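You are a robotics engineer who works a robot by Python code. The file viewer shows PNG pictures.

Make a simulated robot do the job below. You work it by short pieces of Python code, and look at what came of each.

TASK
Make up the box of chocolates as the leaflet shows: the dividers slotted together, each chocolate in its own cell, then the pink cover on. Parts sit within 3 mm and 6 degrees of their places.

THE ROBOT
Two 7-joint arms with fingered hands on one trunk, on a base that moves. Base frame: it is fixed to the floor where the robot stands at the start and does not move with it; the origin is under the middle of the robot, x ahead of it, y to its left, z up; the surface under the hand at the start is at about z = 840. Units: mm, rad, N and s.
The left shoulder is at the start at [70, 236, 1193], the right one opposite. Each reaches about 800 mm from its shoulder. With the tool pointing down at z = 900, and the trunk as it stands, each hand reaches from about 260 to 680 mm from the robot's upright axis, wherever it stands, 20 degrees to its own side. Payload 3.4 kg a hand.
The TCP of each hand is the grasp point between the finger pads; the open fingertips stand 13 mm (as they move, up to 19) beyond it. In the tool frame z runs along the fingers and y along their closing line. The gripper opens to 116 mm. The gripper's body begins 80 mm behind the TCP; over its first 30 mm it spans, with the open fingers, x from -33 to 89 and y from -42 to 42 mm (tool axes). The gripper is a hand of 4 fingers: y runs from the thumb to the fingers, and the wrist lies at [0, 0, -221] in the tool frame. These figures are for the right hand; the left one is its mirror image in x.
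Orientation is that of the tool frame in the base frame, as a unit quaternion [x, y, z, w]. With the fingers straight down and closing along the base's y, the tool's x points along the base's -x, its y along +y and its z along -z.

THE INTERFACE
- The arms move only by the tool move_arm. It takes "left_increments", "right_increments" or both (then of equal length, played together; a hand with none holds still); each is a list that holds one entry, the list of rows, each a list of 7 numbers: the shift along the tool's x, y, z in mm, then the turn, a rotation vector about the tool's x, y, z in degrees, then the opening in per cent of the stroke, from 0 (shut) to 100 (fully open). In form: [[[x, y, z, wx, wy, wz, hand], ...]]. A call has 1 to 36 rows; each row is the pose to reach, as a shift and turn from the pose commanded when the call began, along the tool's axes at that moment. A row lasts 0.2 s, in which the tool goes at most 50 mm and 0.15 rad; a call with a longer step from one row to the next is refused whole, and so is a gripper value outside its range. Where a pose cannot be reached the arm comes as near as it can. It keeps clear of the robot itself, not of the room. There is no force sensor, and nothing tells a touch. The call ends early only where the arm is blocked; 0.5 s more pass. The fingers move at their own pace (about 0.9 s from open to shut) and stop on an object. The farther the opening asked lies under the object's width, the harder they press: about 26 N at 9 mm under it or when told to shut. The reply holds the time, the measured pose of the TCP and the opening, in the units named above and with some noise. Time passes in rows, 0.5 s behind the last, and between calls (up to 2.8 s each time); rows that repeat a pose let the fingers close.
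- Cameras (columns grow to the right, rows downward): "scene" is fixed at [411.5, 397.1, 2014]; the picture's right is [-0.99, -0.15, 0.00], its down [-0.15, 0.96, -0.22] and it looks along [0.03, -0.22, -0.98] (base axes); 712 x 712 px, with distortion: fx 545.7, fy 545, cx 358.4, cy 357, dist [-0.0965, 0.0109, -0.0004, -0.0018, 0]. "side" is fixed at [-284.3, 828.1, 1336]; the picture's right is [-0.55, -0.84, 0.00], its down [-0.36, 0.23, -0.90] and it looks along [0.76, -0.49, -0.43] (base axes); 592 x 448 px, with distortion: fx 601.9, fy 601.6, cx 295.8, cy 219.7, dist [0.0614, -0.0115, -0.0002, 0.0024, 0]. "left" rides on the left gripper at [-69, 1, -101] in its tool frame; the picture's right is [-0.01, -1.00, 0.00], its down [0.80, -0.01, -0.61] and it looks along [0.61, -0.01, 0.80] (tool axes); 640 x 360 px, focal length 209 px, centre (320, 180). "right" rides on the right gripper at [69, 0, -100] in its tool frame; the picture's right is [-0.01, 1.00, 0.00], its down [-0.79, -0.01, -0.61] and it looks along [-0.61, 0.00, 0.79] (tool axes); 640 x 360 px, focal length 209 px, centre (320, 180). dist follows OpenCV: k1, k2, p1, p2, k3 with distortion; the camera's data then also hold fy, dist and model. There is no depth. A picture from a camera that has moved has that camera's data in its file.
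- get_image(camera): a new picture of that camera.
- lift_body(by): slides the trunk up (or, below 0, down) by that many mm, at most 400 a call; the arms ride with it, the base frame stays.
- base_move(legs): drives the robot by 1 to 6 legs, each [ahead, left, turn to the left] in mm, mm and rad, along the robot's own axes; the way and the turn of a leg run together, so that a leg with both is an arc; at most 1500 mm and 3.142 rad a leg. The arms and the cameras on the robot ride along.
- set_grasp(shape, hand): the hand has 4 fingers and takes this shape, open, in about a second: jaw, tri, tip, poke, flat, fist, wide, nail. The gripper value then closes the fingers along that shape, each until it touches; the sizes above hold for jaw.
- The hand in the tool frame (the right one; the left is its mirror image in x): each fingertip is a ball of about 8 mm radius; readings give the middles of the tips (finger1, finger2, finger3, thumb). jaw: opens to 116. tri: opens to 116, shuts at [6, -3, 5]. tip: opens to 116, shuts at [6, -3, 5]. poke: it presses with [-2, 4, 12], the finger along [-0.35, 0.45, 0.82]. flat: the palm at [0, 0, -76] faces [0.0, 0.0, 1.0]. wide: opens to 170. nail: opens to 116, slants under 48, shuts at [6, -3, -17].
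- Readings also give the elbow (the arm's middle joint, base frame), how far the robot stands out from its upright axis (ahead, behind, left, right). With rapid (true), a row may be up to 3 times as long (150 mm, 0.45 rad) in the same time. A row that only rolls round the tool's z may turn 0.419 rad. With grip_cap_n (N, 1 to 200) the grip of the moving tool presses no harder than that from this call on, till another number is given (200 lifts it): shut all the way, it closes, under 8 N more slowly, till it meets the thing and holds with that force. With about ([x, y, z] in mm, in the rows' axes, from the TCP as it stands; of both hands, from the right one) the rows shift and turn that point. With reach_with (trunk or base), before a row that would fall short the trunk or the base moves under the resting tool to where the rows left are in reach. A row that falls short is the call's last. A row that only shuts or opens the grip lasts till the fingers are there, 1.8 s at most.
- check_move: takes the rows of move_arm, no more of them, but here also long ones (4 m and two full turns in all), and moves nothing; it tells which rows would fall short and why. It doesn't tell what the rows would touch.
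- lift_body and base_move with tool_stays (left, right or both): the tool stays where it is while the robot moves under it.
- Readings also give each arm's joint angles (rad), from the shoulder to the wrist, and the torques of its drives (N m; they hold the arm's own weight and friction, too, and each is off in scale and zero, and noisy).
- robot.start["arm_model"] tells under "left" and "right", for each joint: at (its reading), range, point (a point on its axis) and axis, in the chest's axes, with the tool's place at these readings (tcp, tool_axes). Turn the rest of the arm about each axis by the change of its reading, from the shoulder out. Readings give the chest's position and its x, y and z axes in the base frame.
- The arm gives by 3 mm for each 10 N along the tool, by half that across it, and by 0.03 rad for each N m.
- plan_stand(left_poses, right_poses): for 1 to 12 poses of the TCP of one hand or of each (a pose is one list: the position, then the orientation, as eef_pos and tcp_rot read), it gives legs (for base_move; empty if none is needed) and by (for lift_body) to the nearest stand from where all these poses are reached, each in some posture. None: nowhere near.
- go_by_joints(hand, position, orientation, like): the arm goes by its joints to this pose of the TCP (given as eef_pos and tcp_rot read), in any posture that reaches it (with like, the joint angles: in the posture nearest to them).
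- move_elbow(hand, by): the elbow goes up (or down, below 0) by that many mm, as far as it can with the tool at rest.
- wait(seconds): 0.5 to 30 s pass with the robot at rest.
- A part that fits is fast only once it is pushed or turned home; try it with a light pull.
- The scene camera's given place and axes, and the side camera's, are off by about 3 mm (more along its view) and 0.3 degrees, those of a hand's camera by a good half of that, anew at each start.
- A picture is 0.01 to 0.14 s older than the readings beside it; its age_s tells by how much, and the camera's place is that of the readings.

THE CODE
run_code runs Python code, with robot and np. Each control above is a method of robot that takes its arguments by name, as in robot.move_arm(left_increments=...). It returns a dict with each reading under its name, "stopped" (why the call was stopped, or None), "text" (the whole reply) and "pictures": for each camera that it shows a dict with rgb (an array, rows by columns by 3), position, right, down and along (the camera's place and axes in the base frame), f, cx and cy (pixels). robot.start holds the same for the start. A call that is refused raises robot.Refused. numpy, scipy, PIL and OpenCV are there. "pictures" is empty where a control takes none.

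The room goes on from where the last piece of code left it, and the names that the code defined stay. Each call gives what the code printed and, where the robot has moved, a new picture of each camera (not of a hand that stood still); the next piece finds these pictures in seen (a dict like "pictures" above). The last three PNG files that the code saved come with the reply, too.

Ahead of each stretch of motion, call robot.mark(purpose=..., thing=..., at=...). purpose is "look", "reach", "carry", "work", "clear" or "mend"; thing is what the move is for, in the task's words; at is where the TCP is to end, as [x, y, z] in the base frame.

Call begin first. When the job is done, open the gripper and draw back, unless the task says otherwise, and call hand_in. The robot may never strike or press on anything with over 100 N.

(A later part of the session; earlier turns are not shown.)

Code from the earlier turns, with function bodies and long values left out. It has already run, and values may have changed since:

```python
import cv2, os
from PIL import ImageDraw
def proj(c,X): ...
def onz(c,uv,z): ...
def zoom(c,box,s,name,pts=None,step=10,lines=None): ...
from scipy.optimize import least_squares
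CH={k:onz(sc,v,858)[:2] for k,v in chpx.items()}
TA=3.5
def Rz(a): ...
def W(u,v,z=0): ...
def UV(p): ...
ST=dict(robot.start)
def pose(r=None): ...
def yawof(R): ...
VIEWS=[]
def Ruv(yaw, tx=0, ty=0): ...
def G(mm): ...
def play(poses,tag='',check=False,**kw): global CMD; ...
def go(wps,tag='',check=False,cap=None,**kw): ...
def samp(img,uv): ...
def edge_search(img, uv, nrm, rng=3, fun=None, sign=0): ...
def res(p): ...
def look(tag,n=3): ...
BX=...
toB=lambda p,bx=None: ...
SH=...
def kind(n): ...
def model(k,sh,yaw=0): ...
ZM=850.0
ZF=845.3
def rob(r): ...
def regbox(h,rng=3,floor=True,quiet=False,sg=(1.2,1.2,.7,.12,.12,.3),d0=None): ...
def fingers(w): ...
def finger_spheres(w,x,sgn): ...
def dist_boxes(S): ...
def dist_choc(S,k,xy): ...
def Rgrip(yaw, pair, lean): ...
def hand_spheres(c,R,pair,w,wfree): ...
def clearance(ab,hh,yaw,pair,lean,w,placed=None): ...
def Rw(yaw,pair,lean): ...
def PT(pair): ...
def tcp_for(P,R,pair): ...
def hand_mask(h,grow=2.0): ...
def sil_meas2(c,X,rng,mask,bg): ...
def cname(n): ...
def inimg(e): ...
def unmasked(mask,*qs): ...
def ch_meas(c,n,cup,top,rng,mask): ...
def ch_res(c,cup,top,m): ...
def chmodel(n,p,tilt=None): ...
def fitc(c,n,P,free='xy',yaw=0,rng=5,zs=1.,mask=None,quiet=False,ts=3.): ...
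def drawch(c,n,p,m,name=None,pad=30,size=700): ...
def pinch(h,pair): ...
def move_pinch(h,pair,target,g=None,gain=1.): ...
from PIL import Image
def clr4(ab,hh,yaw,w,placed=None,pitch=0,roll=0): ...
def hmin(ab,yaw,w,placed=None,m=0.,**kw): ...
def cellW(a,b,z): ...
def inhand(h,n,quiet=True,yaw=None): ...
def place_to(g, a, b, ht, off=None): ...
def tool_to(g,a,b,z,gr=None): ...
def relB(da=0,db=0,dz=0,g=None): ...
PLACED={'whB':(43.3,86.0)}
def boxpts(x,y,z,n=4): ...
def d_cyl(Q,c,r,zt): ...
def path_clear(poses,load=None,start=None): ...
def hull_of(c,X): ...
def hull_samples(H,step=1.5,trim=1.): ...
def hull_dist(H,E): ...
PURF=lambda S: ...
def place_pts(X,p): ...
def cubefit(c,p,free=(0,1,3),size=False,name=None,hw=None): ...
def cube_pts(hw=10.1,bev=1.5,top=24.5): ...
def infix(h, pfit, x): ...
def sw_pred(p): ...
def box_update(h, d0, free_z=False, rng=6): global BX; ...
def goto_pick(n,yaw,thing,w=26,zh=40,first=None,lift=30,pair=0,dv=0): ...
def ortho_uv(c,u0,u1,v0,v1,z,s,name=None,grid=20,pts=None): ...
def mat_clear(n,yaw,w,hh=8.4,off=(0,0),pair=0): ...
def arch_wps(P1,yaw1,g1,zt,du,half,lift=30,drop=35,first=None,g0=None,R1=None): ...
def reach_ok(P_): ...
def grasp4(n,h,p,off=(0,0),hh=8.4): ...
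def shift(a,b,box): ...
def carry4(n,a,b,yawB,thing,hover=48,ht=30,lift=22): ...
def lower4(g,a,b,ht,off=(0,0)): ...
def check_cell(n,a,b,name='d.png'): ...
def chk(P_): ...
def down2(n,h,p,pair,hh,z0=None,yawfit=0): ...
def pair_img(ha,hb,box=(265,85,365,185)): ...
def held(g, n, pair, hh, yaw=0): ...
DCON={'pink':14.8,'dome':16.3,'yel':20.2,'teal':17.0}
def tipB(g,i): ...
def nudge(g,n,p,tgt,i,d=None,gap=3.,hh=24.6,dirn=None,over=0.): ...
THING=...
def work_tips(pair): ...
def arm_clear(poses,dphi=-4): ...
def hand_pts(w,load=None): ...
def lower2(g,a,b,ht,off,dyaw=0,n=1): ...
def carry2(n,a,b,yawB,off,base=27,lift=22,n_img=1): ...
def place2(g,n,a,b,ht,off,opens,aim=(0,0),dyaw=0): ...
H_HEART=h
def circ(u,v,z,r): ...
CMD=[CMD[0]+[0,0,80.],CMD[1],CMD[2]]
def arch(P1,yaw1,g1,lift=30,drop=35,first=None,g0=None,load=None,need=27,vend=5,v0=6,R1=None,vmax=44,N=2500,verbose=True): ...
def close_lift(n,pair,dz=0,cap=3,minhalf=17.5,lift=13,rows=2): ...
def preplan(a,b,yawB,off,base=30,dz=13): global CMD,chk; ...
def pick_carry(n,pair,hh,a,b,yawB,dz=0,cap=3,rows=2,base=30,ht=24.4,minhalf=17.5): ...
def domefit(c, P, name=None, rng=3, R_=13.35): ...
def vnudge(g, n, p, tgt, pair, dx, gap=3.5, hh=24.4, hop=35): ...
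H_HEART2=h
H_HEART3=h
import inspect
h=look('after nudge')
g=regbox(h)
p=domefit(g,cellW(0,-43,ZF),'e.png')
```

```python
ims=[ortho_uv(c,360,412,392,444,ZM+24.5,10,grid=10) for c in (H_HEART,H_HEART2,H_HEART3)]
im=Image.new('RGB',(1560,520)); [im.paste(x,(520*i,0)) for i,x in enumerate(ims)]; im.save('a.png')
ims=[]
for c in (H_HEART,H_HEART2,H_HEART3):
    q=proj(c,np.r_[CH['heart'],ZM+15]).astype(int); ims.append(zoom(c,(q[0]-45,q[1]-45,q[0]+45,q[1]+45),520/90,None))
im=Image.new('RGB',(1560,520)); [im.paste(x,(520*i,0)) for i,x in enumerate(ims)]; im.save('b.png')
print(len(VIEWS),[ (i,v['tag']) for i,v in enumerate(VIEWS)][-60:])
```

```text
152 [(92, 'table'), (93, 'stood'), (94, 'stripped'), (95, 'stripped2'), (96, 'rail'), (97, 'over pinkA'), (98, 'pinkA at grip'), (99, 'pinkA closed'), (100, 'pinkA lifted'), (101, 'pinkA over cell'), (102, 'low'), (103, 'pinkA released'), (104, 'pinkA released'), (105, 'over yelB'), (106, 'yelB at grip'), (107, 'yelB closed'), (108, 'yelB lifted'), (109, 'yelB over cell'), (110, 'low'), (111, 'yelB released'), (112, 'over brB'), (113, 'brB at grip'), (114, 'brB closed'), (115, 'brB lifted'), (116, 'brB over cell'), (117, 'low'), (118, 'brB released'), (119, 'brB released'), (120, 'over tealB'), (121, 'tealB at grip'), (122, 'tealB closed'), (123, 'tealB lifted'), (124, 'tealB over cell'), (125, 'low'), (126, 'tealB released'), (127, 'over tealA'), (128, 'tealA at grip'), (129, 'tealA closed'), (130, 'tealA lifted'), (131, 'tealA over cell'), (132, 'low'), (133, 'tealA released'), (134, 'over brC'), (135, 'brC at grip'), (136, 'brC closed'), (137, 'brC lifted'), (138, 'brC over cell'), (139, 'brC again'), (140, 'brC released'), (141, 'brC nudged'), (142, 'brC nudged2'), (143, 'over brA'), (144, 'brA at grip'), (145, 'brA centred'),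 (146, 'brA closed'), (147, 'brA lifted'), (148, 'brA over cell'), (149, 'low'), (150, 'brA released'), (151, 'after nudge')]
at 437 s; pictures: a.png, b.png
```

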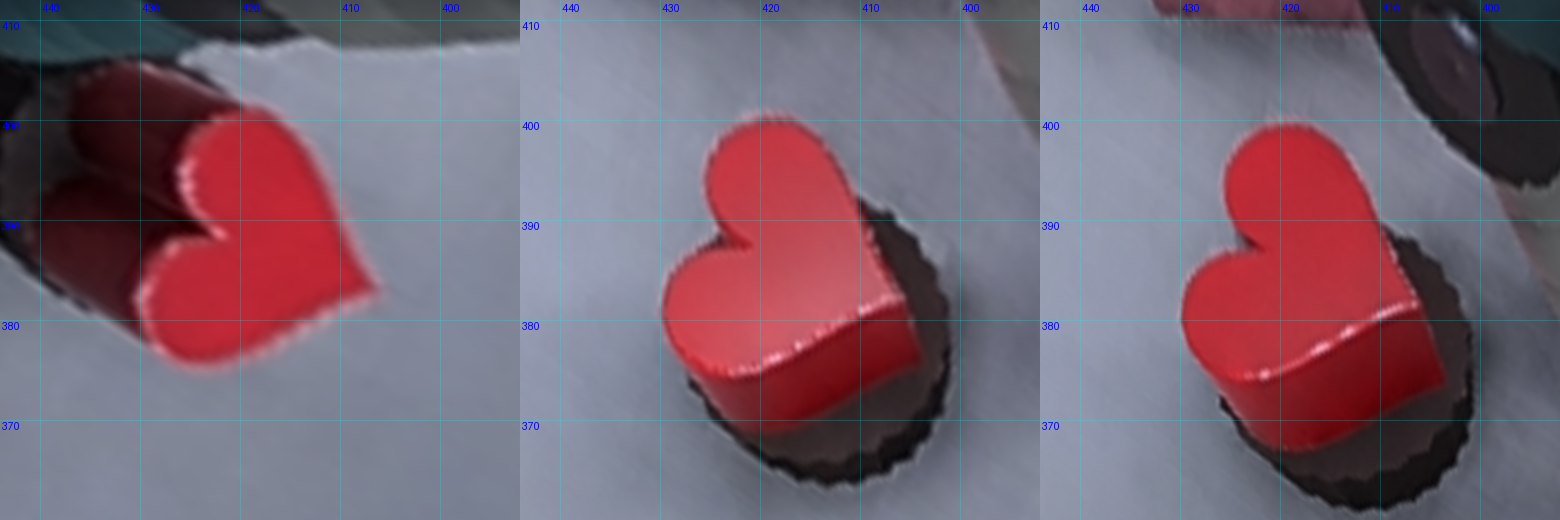

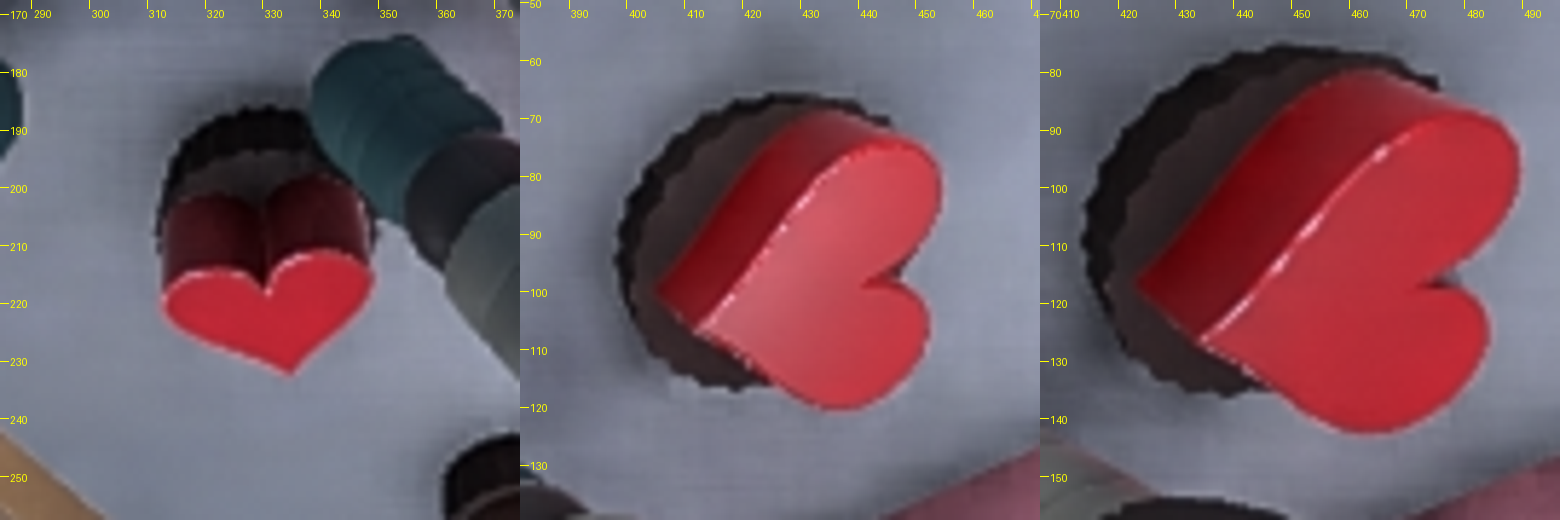

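```python
def heart2d(s):
    xl,yl,r,xt=s[:4]; P=[]
    # +x toward the point
    d=np.hypot(xt-xl,yl); a0=np.arctan2(-yl,xt-xl)+np.arccos(r/d)   # tangent
    a1=np.pi+np.arcsin(min(yl/r,1.)) if yl<r else 1.5*np.pi
    A=np.linspace(a0,a1,22); arc=np.c_[xl+r*np.cos(A),yl+r*np.sin(A)]
    ln=np.array([xt,0])+(arc[0]-[xt,0])*np.linspace(0,1,12)[:-1,None]
    Hh=np.vstack([ln,arc]); return np.vstack([Hh,(Hh[1:-1]*[1,-1])[::-1]])
def heart3d(s,z0=9.4):
    Q=heart2d(s); return np.vstack([np.c_[Q,np.full(len(Q),z)] for z in (z0,s[4])])
REDF=lambda S:(S[...,0]-.5*(S[...,1]+S[...,2]))
def poly_dist(Pg,E):
    a=Pg; b=np.roll(Pg,-1,0); t=b-a; L2=(t*t).sum(1)+1e-9
    s=np.clip(((E[:,None]-a)*t).sum(-1)/L2,0,1); d=np.linalg.norm(E[:,None]-(a+s[...,None]*t),axis=-1).min(1)
    ins=np.array([cv2.pointPolygonTest(Pg.astype(np.float32),(float(x),float(y)),False) for x,y in E]); return -d*ins
def heart_edges(c,p,s,rng,mask):
    img=c['rgb'].astype(float); Q=heart2d(s); X=place_pts(np.c_[Q,np.full(len(Q),s[4])],p); uv=proj(c,X)
    t=np.roll(uv,-1,0)-np.roll(uv,1,0); n=np.c_[t[:,1],-t[:,0]]; n/=np.linalg.norm(n,axis=1)[:,None]
    if ((uv-uv.mean(0))*n).sum()<0: n=-n
    e,w=edge_search(img,uv,n,rng,fun=lambda S:S[...,0],sign=-1)
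    e2,w2=edge_search(img,uv,n,rng,fun=REDF,sign=-1)
    o=samp(img,uv+3*n); side=REDF(o)>.35*o[:,0]+10      # own side wall lies behind this edge
    e=np.where(side[:,None],e,e2); w=np.where(side,w,w2)
    ok=(w>15)&inimg(e)&unmasked(mask,e,e+1.5*n); ok[[0,32]]=False
    return e[ok]
def heart_top(c,p,s):
    Q=heart2d(s); return proj(c,place_pts(np.c_[Q,np.full(len(Q),s[4])],p))
HS=np.array([-4.,6.6,6.6,12.5,24.7]); VW=[H_HEART,H_HEART2,H_HEART3]
PS=[np.r_[W(387.5,418,0)[:2],ZM,TA-110.] for _ in VW]; MK=[hand_mask(c) for c in VW]
for it in range(4):
    E=[heart_edges(c,p,HS,4 if it<2 else 2,m) for c,p,m in zip(VW,PS,MK)]
    def f(q):
        s=np.r_[HS[0],q[:3],HS[4]]; return np.concatenate([rob(poly_dist(heart_top(c,np.r_[q[3+3*i:5+3*i],ZM,q[5+3*i]],s),e)/.6) for i,(c,e) in enumerate(zip(VW,E))])
    o=least_squares(f,np.r_[HS[1:4],np.concatenate([p[[0,1,3]] for p in PS])],diff_step=1e-5); q=o.x
    HS[1:4]=q[:3]; PS=[np.r_[q[3+3*i:5+3*i],ZM,q[5+3*i]] for i in range(3)]
print(HS,np.median(abs(o.fun))*.6)
ims=[]
for c,p,e in zip(VW,PS,E):
    print(UV(p[:3]),p[3]-TA,len(e))
    # cup edges
    pc,m=fitc(c,'heart',p[:3],'xy'); print('  cup in heart axes',Rz(-p[3])@(pc[:3]-p[:3]))
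    Hh=heart_top(c,p,HS); q=proj(c,p[:3]+[0,0,15]).astype(int); cup=hull_of(c,model('heart',SH)[0]+pc[:3])
    ims.append(zoom(c,(q[0]-45,q[1]-45,q[0]+45,q[1]+45),520/90,None,step=0,pts=e,lines=[np.vstack([Hh,Hh[:1]]),np.vstack([cup,cup[:1]])]))
im=Image.new('RGB',(1560,520)); [im.paste(x,(520*i,0)) for i,x in enumerate(ims)]; im.save('b.png')
```

```text
[-4.    6.68  6.57 11.78 24.7 ] 0.15037076532752544
[386.96 418.04 850.  ] -108.51776240262349 62
   fitc heart uvz [383.86 410.08 850.  ] yaw -3.5 tilt [0. 0.] bias [-0.08 -0.68] n [14, 32] res 0.60
  cup in heart axes [ 8.53 -0.41  0.  ]
[385.83 417.08 850.  ] -108.51701728066139 62
   fitc heart uvz [386.77 418.38 850.  ] yaw -3.5 tilt [0. 0.] bias [0.42 0.04] n [31, 2] res 0.38
  cup in heart axes [-1.53  0.48  0.  ]
[385.28 417.28 850.  ] -108.75560883415659 62
   fitc heart uvz [386.29 418.48 850.  ] yaw -3.5 tilt [0. 0.] bias [0.2  0.06] n [24, 2] res 0.37
  cup in heart axes [-1.46  0.57  0.  ]
at 437 s; pictures: b.png
```

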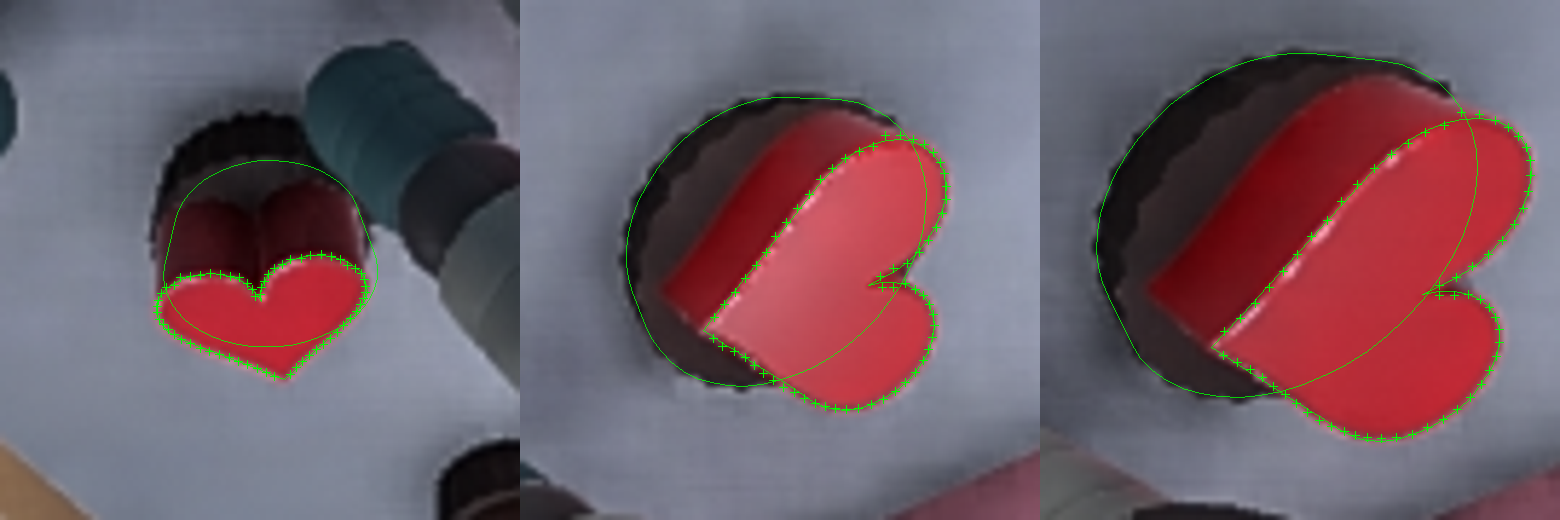

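```python
HS=np.array([-3.15,6.68,6.57,12.7,23.9])
def heartfit(c,p,free=(0,1,3),name=None,rng=4):
    p=np.array(p[:4],float); mask=hand_mask(c); p0=p.copy()
    for it in range(4):
        e=heart_edges(c,p,HS,rng if it<2 else 2,mask)
        def f(q):
            pp=p.copy(); pp[list(free)]=q; return np.r_[rob(poly_dist(heart_top(c,pp,HS),e)/.6),(pp[:3]-p0[:3])/6]
        o=least_squares(f,p[list(free)],diff_step=1e-5); p[list(free)]=o.x
    print('   heartfit uvz',UV(p[:3]),'yaw %.1f'%(p[3]-TA),'n',len(e),'res %.2f'%(np.median(abs(o.fun))*.6))
    if name:
        Hh=heart_top(c,p,HS); cup=hull_of(c,model('heart',SH)[0]+p[:3]); U=np.vstack([Hh,cup]); lo=(U.min(0)-25).astype(int); hi=(U.max(0)+25).astype(int)
        zoom(c,(*lo,*hi),700/max(hi-lo),name,step=0,pts=e,lines=[np.vstack([Hh,Hh[:1]]),np.vstack([cup,cup[:1]])])
    return p
PS=[heartfit(c,p) for c,p in zip(VW,PS)]
pH=np.mean(PS,0); print(UV(pH[:3]),pH[3]-TA)
R=np.diag([-1.,1,-1])
for w in (26.4,30,33):
    S=hand_spheres(np.r_[3.15,0,24.2],R,-1,w,w)
    print(w,{k:round(dist_choc(S,kind(k),np.array(v)),1) for k,v in PLACED.items() if k in('brA','brC','yelB','purA','pinkA')})
print(mat_clear('heart',71.4,34,hh=20.5,pair=-1))
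print(THING)
```

```text
heartfit uvz [386.81 418.04 850.  ] yaw -108.6 n 62 res 0.12
   heartfit uvz [386.56 418.13 850.  ] yaw -108.6 n 62 res 0.18
   heartfit uvz [386.16 418.41 850.  ] yaw -108.8 n 62 res 0.12
[386.51 418.19 850.  ] -108.67002910802411
26.4 {'purA': np.float64(26.5), 'pinkA': np.float64(25.7), 'yelB': np.float64(24.3), 'brC': np.float64(3.3), 'brA': np.float64(2.6)}
30 {'purA': np.float64(25.9), 'pinkA': np.float64(25.0), 'yelB': np.float64(25.1), 'brC': np.float64(1.9), 'brA': np.float64(1.2)}
33 {'purA': np.float64(25.3), 'pinkA': np.float64(24.5), 'yelB': np.float64(25.9), 'brC': np.float64(0.6), 'brA': np.float64(-0.0)}
12.913816791735998
{'wh': 'white chocolate', 'br': 'brown chocolate', 'pi': 'pink chocolate', 'ye': 'yellow chocolate', 'te': 'teal chocolate', 'pu': 'purple chocolate', 'he': 'heart chocolate'}
at 437 s; pictures: none, as the robot has not moved
```

```python
ph=pH.copy(); lob=lambda p:place_pts(np.array([[HS[0],0,0.]]),p)[0]
CH['heart']=lob(ph)[:2]
h=goto_pick('heart',71.4,THING['he'],34,zh=42,pair=-1,first=relB(1.5,2,12))
ph=heartfit(h,ph,name='d.png')
pt,R=h['tool']; print('lobes in tool',R.T@(lob(ph)+[0,0,20.5]-pinch(h,-1)),'yaw err',ph[3]-TA+180-yawof(R))
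```

```text
arch L 851 rows 34 [array([ 551.,  -89., 1051.]), array([ 558.,  123., 1051.])] {'stack': 32, 'bottle': 72, 'shelf': 64, 'leaf': 110} arm 137
[to heart] rows 34  meas-cmd uvz [-1.44 -1.3  -1.1 ] rot(deg,uvz) [ 0.    0.   -0.01] open 33.8 stopped None
   swivel -11 elbow [ 420.  101. 1170.] stack dist at grip 128
   look over heart tool uvz [380.72 402.36 894.63] yaw 71.37 lean [ 0.06 -0.08] -cmd [-1.42 -1.75 -1.87]
   heartfit uvz [385.98 416.28 850.  ] yaw -109.0 n 60 res 0.14
lobes in tool [ 0.96 -0.72 19.62] yaw err -0.4078768007854592
at 445 s; pictures: scene, right, side, d.png
```

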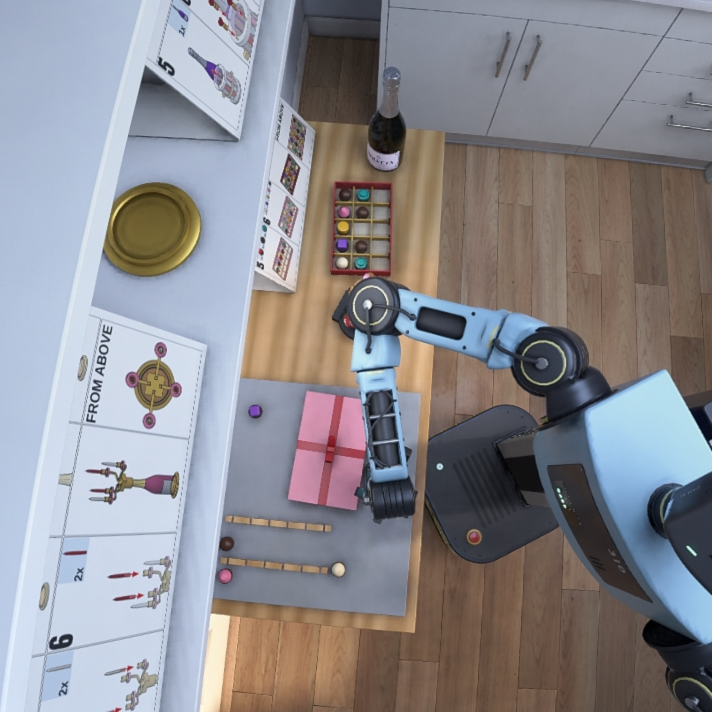

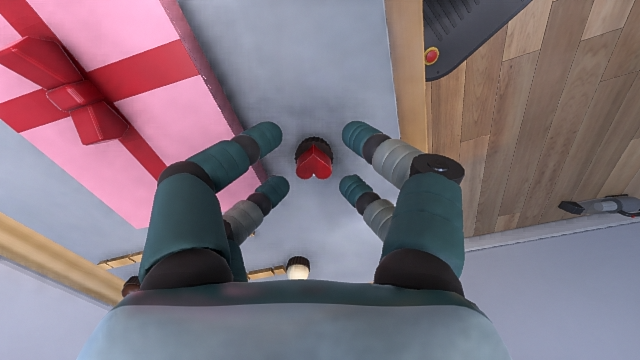

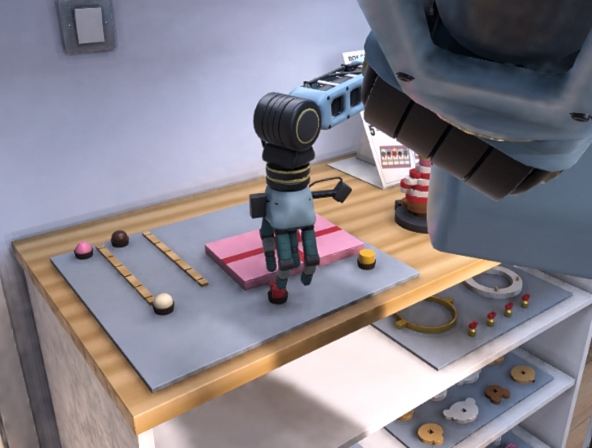

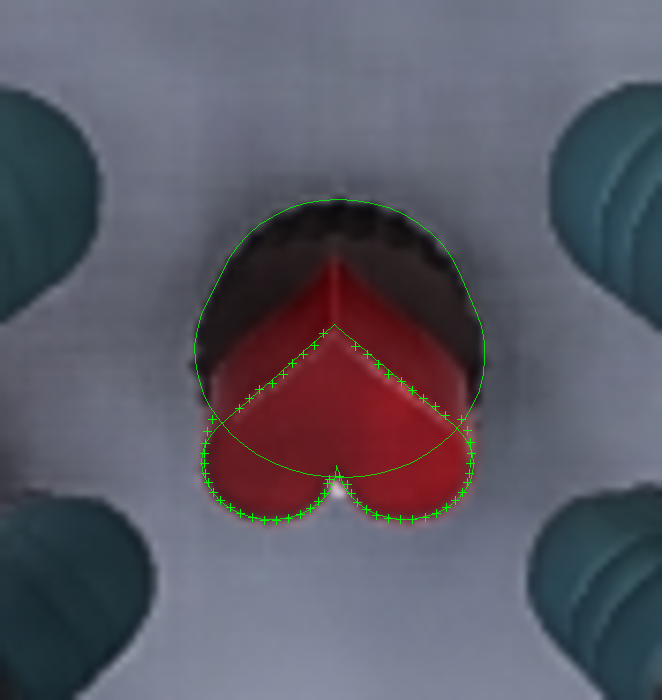

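```python
hA=h; phA=ph.copy()
for c in VW+[h]: heartfit(c,ph if c is h else pH,free=(0,1,2,3))
tgt=lob(ph)+[0,0,20.5]+W(.1,.4,0)
go([move_pinch(h,-1,tgt)],'down',vend=4)
h=look('heart at grip'); ph=heartfit(h,ph,name='d.png'); pz=heartfit(h,ph,free=(0,1,2,3))
pt,R=h['tool']
for q in (ph,pz): print('lobes in tool',R.T@(lob(q)+[0,0,20.5]-pinch(h,-1)),'yaw err',q[3]-TA+180-yawof(R))
print('tips h %.1f'%(pinch(h,-1)[2]-ZM),'by readings %.1f'%((pose()[0]+pose()[1]@PT(-1))[2]-ZM), ST['right_fingertips'])
print(fitc(h,'heart',ph[:3],'xy')[0])
```

```text
heartfit uvz [386.95 418.32 850.27] yaw -108.6 n 62 res 0.13
   heartfit uvz [385.51 417.6  851.8 ] yaw -108.5 n 62 res 0.16
   heartfit uvz [385.9  418.27 850.34] yaw -108.9 n 62 res 0.11
   heartfit uvz [386.14 416.68 849.4 ] yaw -109.1 n 60 res 0.14
[down] rows 3  meas-cmd uvz [-0.63 -2.02  0.92] rot(deg,uvz) [ 0.    0.   -0.01] open 33.8 stopped None
   look heart at grip tool uvz [382.11 401.23 876.71] yaw 71.40 lean [ 0.09 -0.02] -cmd [-0.53 -2.11 -0.18]
   heartfit uvz [386.56 416.67 850.  ] yaw -108.9 n 57 res 0.16
   heartfit uvz [386.4  416.24 850.54] yaw -109.0 n 58 res 0.17
lobes in tool [-0.2   0.5   1.71] yaw err -0.3272244764727219
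lobes in tool [0.26 0.51 1.17] yaw err -0.3489169471705651
tips h 22.2 by readings 23.3 [[18.5, 24.6, 4.1], [-19.6, 24.7, 4.0], [-18.5, -23.9, 3.6], [18.8, -25.0, 5.1]]
   fitc heart uvz [386.8  417.08 850.  ] yaw -3.5 tilt [0. 0.] bias [0.27 0.13] n [27, 3] res 0.28
[360.61 439.91 850.     0.     0.     0.     0.27   0.13]
at 446 s; pictures: scene, right, side, d.png
```

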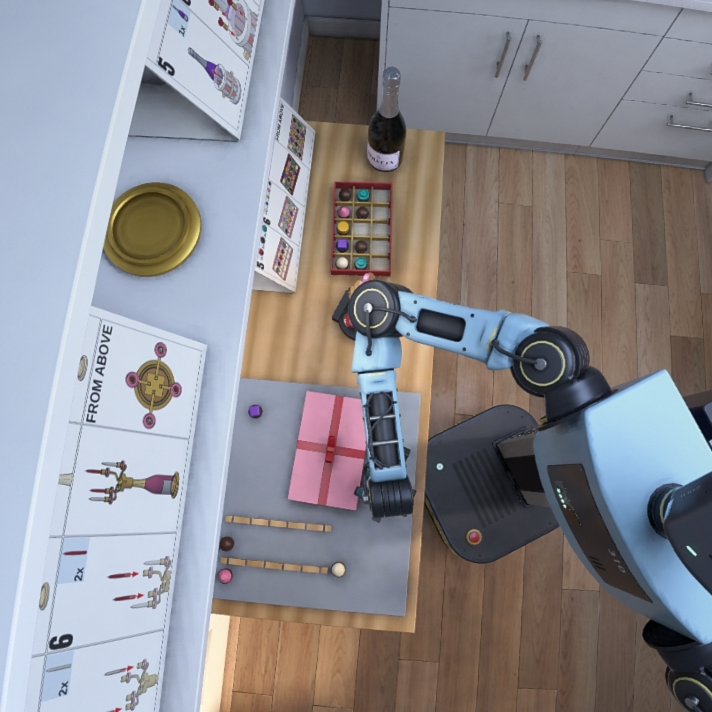

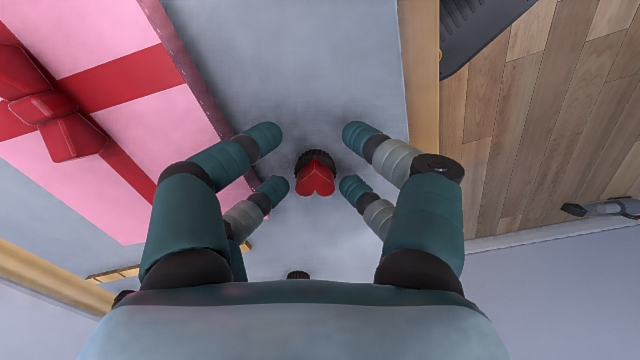

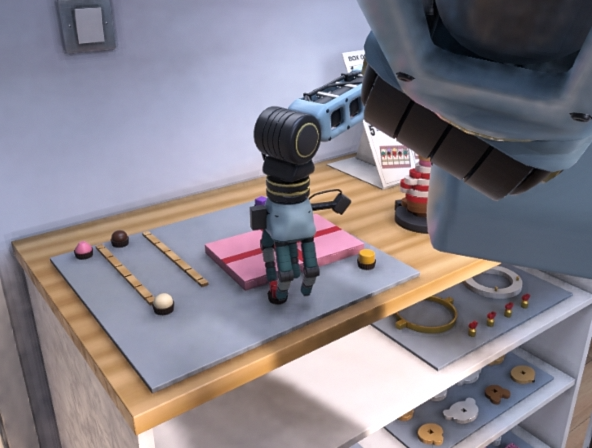

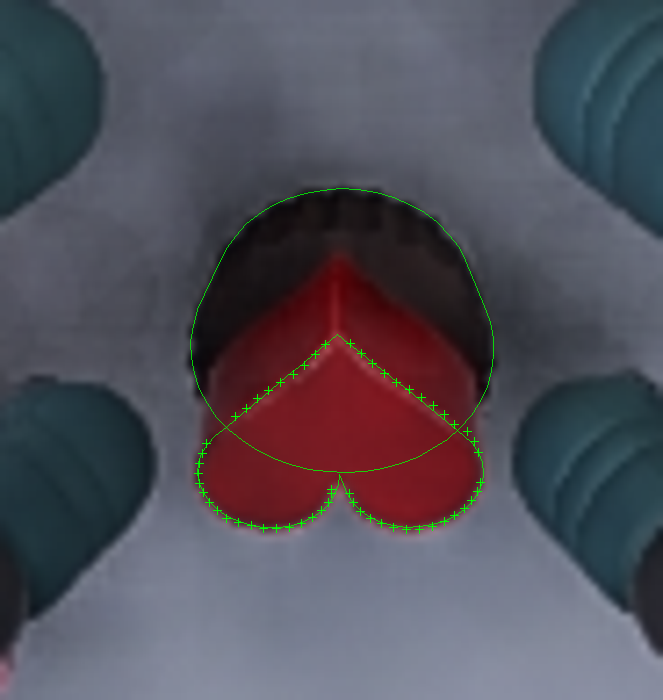

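```python
h,g,o=pick_carry('heart',-1,20.,3.15,0,0,dz=-2.5,cap=3.5,rows=2,base=22,minhalf=18.5)
pt,R=g['tool']; o=np.array([-19+3.15,.3,24.5])
pq=heartfit(g,np.r_[pt+R@o,TA+yawof(R)+180],name='d.png'); o2=R.T@(pq[:3]-pt); print('held',o2,'in box',toB(pq[:3]),'yaw in box',(pq[3]-TA-BX[2])%360-180)
pz=heartfit(g,pq,free=(0,1,2,3)); print(R.T@(pz[:3]-pt))
```

```text
arch L 804 rows 27 [array([ 583.,  158., 1020.]), array([ 577.,  -44., 1020.])] {'stack': 28, 'bottle': 114, 'shelf': 95, 'leaf': 74} arm 127
[close] rows 2  meas-cmd uvz [-0.57 -1.12 -1.08] rot(deg,uvz) [ 0.    0.   -0.01] open 15.4 stopped None
   447.1 [[19.2, 15.1, 4.3], [-19.6, 20.9, 4.9], [-18.9, -21.5, 3.9], [19.3, -11.4, 4.8]]
   look heart closed tool uvz [382.16 401.79 873.12] yaw 71.36 lean [ 0.16 -0.04] -cmd [-0.48 -1.55 -1.27]
[lift] rows 3  meas-cmd uvz [-1.42 -1.97 -1.18] rot(deg,uvz) [-0.03 -0.16 -0.01] open 4.6 stopped None
   448.8 [[18.4, 7.8, 4.7], [-20.1, 20.5, 4.3], [-18.4, -19.9, 4.8], [19.3, -3.9, 4.6]]
   look heart lifted tool uvz [381.45 401.41 886.22] yaw 71.38 lean [ 0.2  -0.04] -cmd [-1.19 -1.93 -1.17]
   shift [-0.29  0.4 ] 0.965
[to box] rows 27  meas-cmd uvz [ 0.7  -4.38 -2.  ] rot(deg,uvz) [-0.12 -0.11  0.18] open 4.6 stopped None
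   454.7 [[18.4, 7.8, 4.7], [-19.2, 18.8, 4.4], [-18.3, -19.4, 4.6], [19.3, -3.9, 4.6]] swivel 42
   look heart over cell tool uvz [ 460.4  -184.02  890.33] yaw 2.81 lean [ 0.09 -0.16] -cmd [ 0.64 -5.04 -1.97]
   reg d [ 0.69  1.33  0.06 -0.02  0.11 -0.46] n 140 116 sd [0.09 0.2  0.08] | tool in box [-14.64  -2.57 890.39] yaw -0.28 lean [-0.03 -0.17]
   heartfit uvz [ 478.84 -182.08  865.88] yaw 183.4 n 36 res 0.19
held [-17.77  -0.05  24.5 ] in box [  3.12  -2.78 865.88] yaw in box 0.7656416820792344
   heartfit uvz [ 477.32 -182.07  867.75] yaw 182.5 n 36 res 0.17
[-16.25   0.02  22.63]
at 455 s; pictures: scene, right, side, d.png
```

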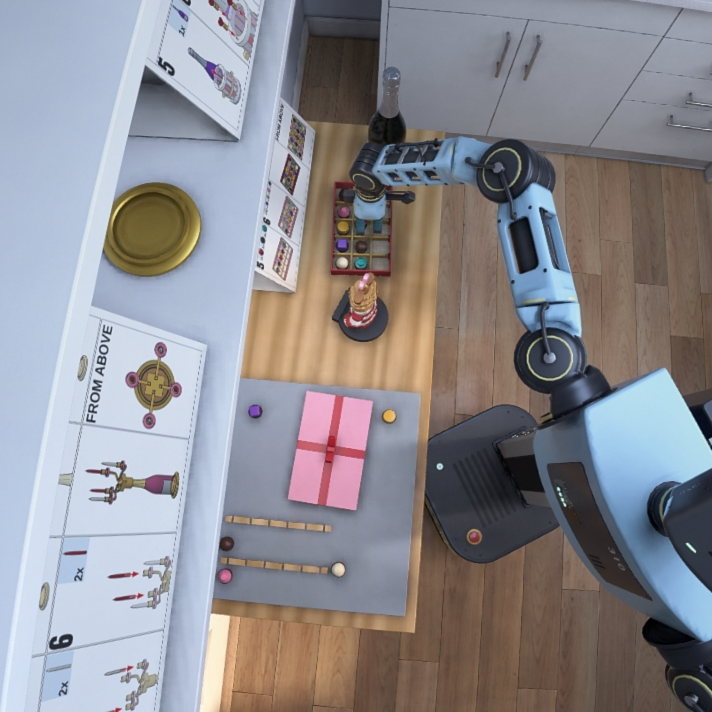

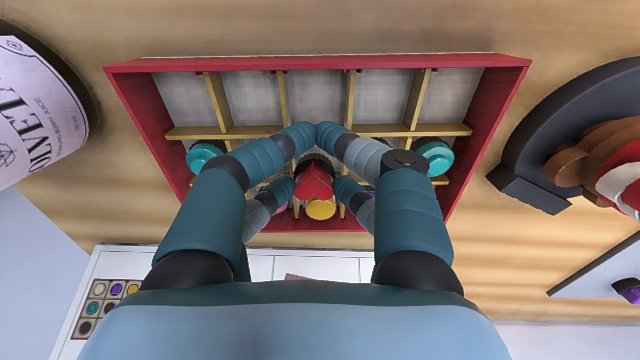

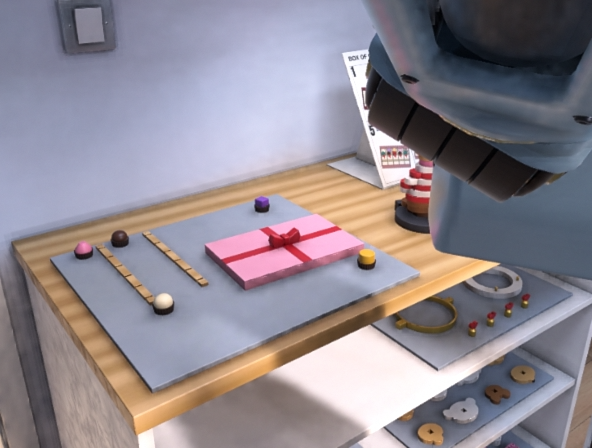

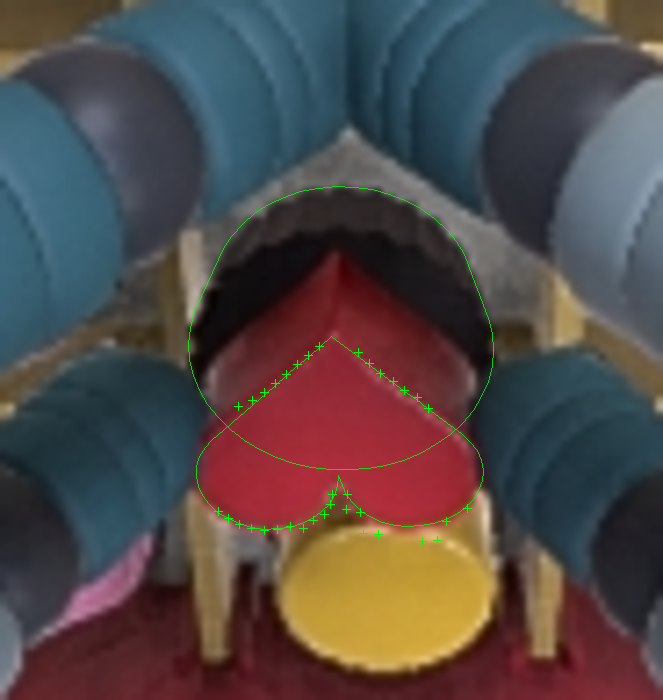

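```python
o2=np.array([-16.7,0,23.2])
place2(g,'heart',0,0,24.2,o2,(18,23.5,28.5))
h=look('heart released'); g=regbox(h)
pq=heartfit(g,np.r_[cellW(0,0,ZF),TA+BX[2]+180],name='d.png'); print('in box',toB(pq[:3]),'yaw in box',(pq[3]-TA-BX[2])%360-180)
```

```text
[down] rows 3  meas-cmd uvz [ 0.01 -2.81 -2.11] rot(deg,uvz) [-0.11  0.    0.29] open 4.6 stopped None
   look low tool uvz [ 457.96 -179.05  874.52] yaw 2.86 lean [ 0.06 -0.15] -cmd [ 0.36 -2.69 -1.68]
   reg d [ 0.77  1.59 -0.12  0.02  0.13 -0.48] n 152 107 sd [0.08 0.17 0.07] | tool in box [-16.76   2.77 874.41] yaw -0.25 lean [-0.07 -0.12]
   centre [-0.09  2.65] base 5.9 tips h 24.3
Traceback (most recent call last):
  File "code181", line 2, in <module>
    place2(g,'heart',0,0,24.2,o2,(18,23.5,28.5))
    ~~~~~~^^^^^^^^^^^^^^^^^^^^^^^^^^^^^^^^^^^^^^
  File "code148", line 4, in place2
    assert np.abs(c[:2]-[a,b]).max()<1.9 and h_>ht-1.1,'check first'
           ^^^^^^^^^^^^^^^^^^^^^^^^^^^^^^^^^^^^^^^^^^^
AssertionError: check first
at 456 s; pictures: scene, right, side
```

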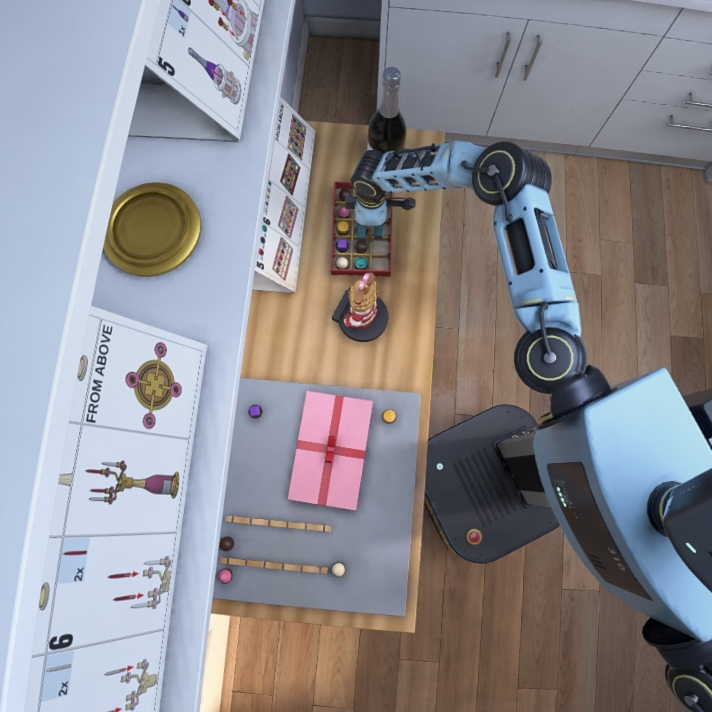

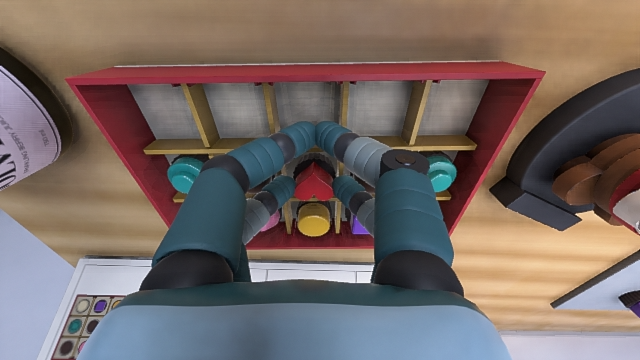

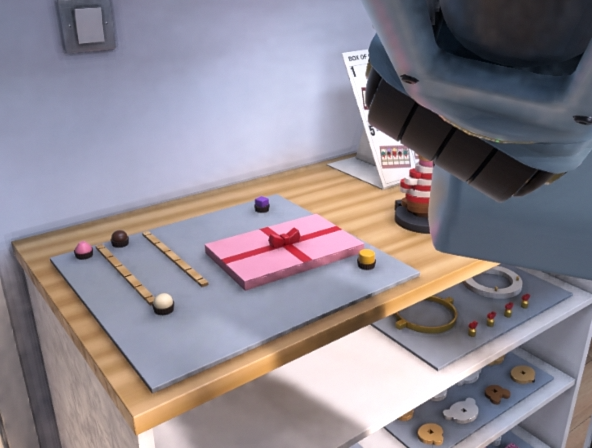

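```python
h=look('low2',2); g=regbox(h); pt,R=g['tool']; c=toB(pt+R@o2); print(c)
play([relB(-c[0],-c[1]*.85,0)],'centre')
h=look('low3',2); g=regbox(h); pt,R=g['tool']; c=toB(pt+R@o2); print(c, 'tips h',pt[2]-4.8-ZF)
assert np.abs(c[:2]).max()<1.2
robot.mark(purpose='clear',thing=THING['he'],at=[float(x) for x in CMD[0]])
play([(CMD[0],CMD[1],G(x)) for x in (18,23.5,28.5)],'open'); print(ST['right_fingertips'])
h=look('heart released'); g=regbox(h)
pq=heartfit(g,np.r_[cellW(0,0,ZF),TA+BX[2]+180],name='d.png'); print('in box',toB(pq[:3]),'yaw in box',(pq[3]-TA-BX[2])%360-180)
```

```text
look low2 tool uvz [ 457.96 -179.05  874.52] yaw 2.86 lean [ 0.06 -0.15] -cmd [ 0.36 -2.69 -1.68]
   reg d [ 0.76  1.58 -0.11  0.03  0.13 -0.47] n 155 112 sd [0.07 0.16 0.07] | tool in box [-16.76   2.76 874.41] yaw -0.24 lean [-0.07 -0.11]
[ -0.09   2.64 851.19]
[centre] rows 1  meas-cmd uvz [ 0.71 -0.73 -0.41] rot(deg,uvz) [-0.   -0.11  0.18] open 4.6 stopped None
   look low3 tool uvz [ 458.52 -179.65  875.32] yaw 2.84 lean [ 0.12 -0.04] -cmd [ 0.72 -1.06 -0.88]
   reg d [ 0.84  0.86 -0.51 -0.05  0.18 -0.52] n 144 102 sd [0.08 0.17 0.07] | tool in box [-16.2    1.4  874.81] yaw -0.31 lean [-0.06 -0.08]
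[  0.48   1.28 851.59] tips h 24.71055221039478
Traceback (most recent call last):
  File "code182", line 4, in <module>
    assert np.abs(c[:2]).max()<1.2
           ^^^^^^^^^^^^^^^^^^^^^^^
AssertionError
at 457 s; pictures: scene, side
```

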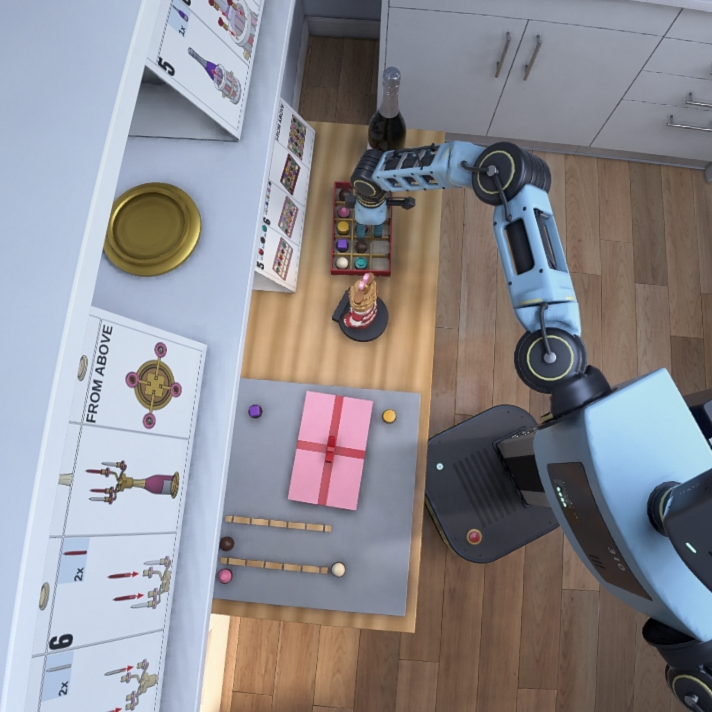

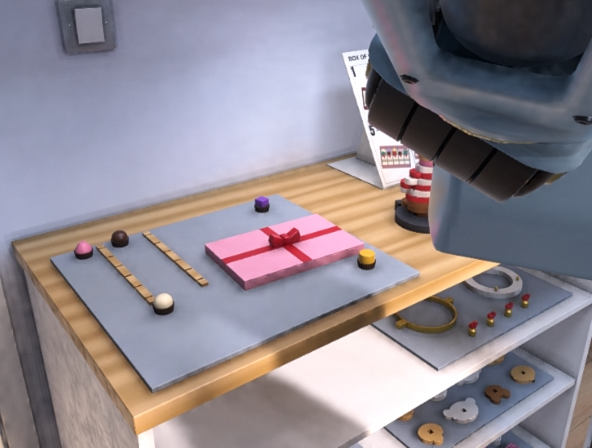

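```python
robot.mark(purpose='clear',thing=THING['he'],at=[float(x) for x in CMD[0]])
play([relB(-.3,-1.0,-.3,G(x)) for x in (15,23,28.5)],'open'); print(ST['right_fingertips'])
h=look('heart released'); g=regbox(h)
pq=heartfit(g,np.r_[cellW(0,0,ZF),TA+BX[2]+180],name='d.png'); print('in box',toB(pq[:3]),'yaw in box',(pq[3]-TA-BX[2])%360-180)
```

```text
[open] rows 3  meas-cmd uvz [ 1.47 -1.25 -1.71] rot(deg,uvz) [-0.   -0.11  0.18] open 28.4 stopped None
[[19.4, 21.5, 5.2], [-18.7, 21.5, 4.1], [-18.8, -22.3, 3.6], [18.5, -22.0, 5.3]]
   look heart released tool uvz [ 459.17 -181.35  874.37] yaw 2.84 lean [ 0.12 -0.1 ] -cmd [ 1.62 -1.74 -1.54]
   reg d [ 0.12  1.15 -0.02 -0.03  0.16 -0.44] n 138 99 sd [0.08 0.17 0.07] | tool in box [-16.33   0.   874.35] yaw -0.23 lean [-0.05 -0.13]
   heartfit uvz [ 478.42 -179.62  845.3 ] yaw 182.5 n 48 res 0.12
in box [  2.81  -0.3  845.3 ] yaw in box -0.17086346988074297
at 458 s; pictures: scene, right, side, d.png
```

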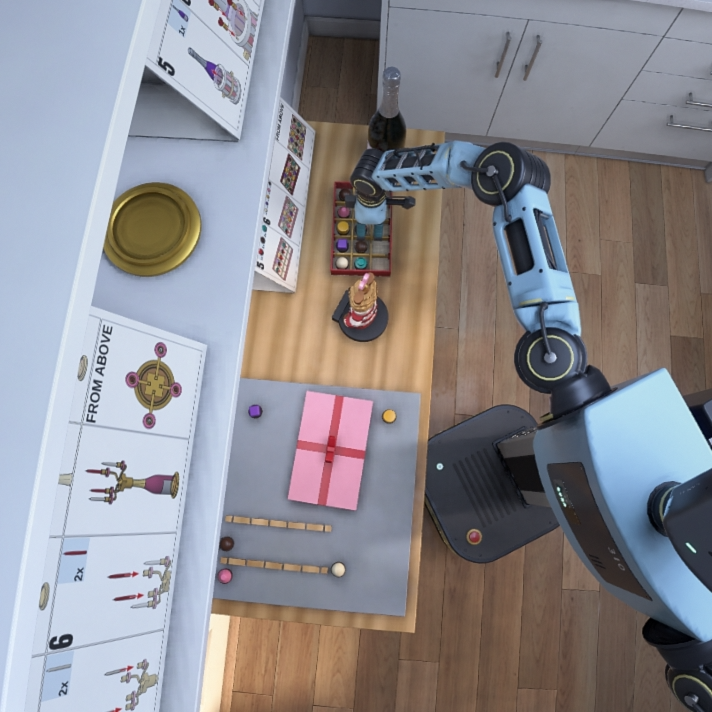

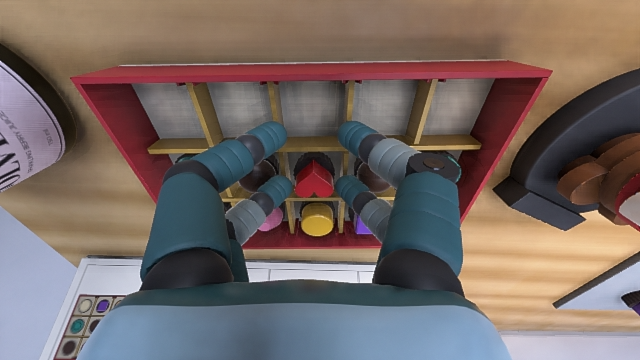

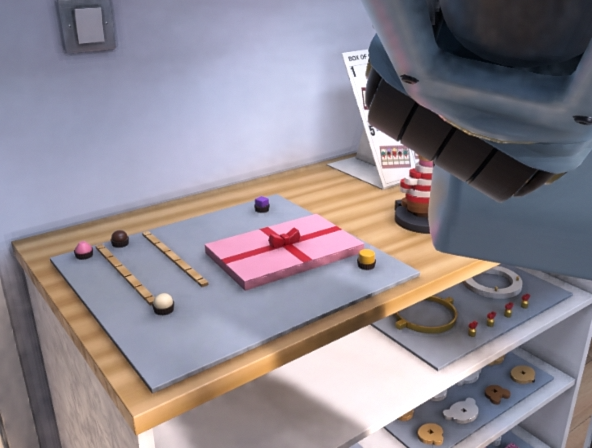

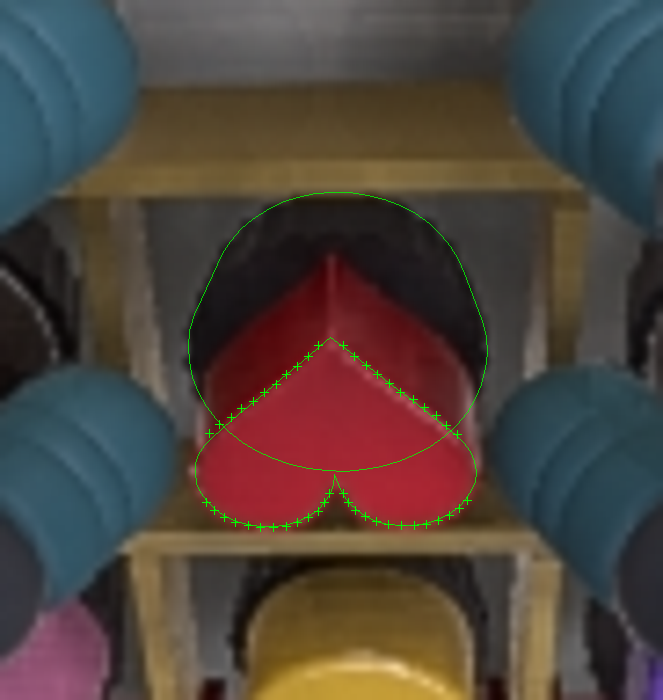

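```python
pz=heartfit(g,pq,free=(0,1,2,3)); print(toB(pz[:3]))
py,m=fitc(g,'yelB',cellW(43,1.4,ZF),'xy'); print(toB(py[:3]))
for k in ('brA','brC'): domefit(g,cellW(*PLACED[k],ZF))
def orthoB(c,z,name,s=5,a0=-75,a1=75,b0=-120,b1=120,marks=True):
    A,B=np.meshgrid(a1-(np.arange(int((a1-a0)*s))+.5)/s,b1-(np.arange(int((b1-b0)*s))+.5)/s,indexing='ij')
    O=cellW(0,0,z); X=O+A[...,None]*(cellW(1,0,z)-O)+B[...,None]*(cellW(0,1,z)-O)
    uv=proj(c,X).astype(np.float32); im=Image.fromarray(cv2.remap(c['rgb'],uv[...,0],uv[...,1],cv2.INTER_CUBIC)); d=ImageDraw.Draw(im,'RGBA')
    f=lambda a,b:((b1-b)*s,(a1-a)*s)
    if marks:
        for a in (-64.5,-21.5,21.5,64.5): d.line([f(a,107.5),f(a,-107.5)],fill=(0,255,255,120))
        for b in (-107.5,-64.5,-21.5,21.5,64.5,107.5): d.line([f(64.5,b),f(-64.5,b)],fill=(0,255,255,120))
    if name: im.save(name)
    return im
orthoB(g,ZF+15,'a.png',s=8,a0=-70,a1=70,b0=-70,b1=70)
```

```text
heartfit uvz [ 477.51 -179.63  846.4 ] yaw 182.4 n 49 res 0.10
[  1.9   -0.27 846.4 ]
   fitc yelB uvz [ 519.33 -176.24  845.3 ] yaw -3.5 tilt [0. 0.] bias [-0.    0.12] n [2, 36] res 0.17
[ 43.83   1.2  845.3 ]
   domefit [  0.38 -41.81] n 11
   domefit [ 0.94 44.7 ] n 9
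at 458 s; pictures: a.png
```

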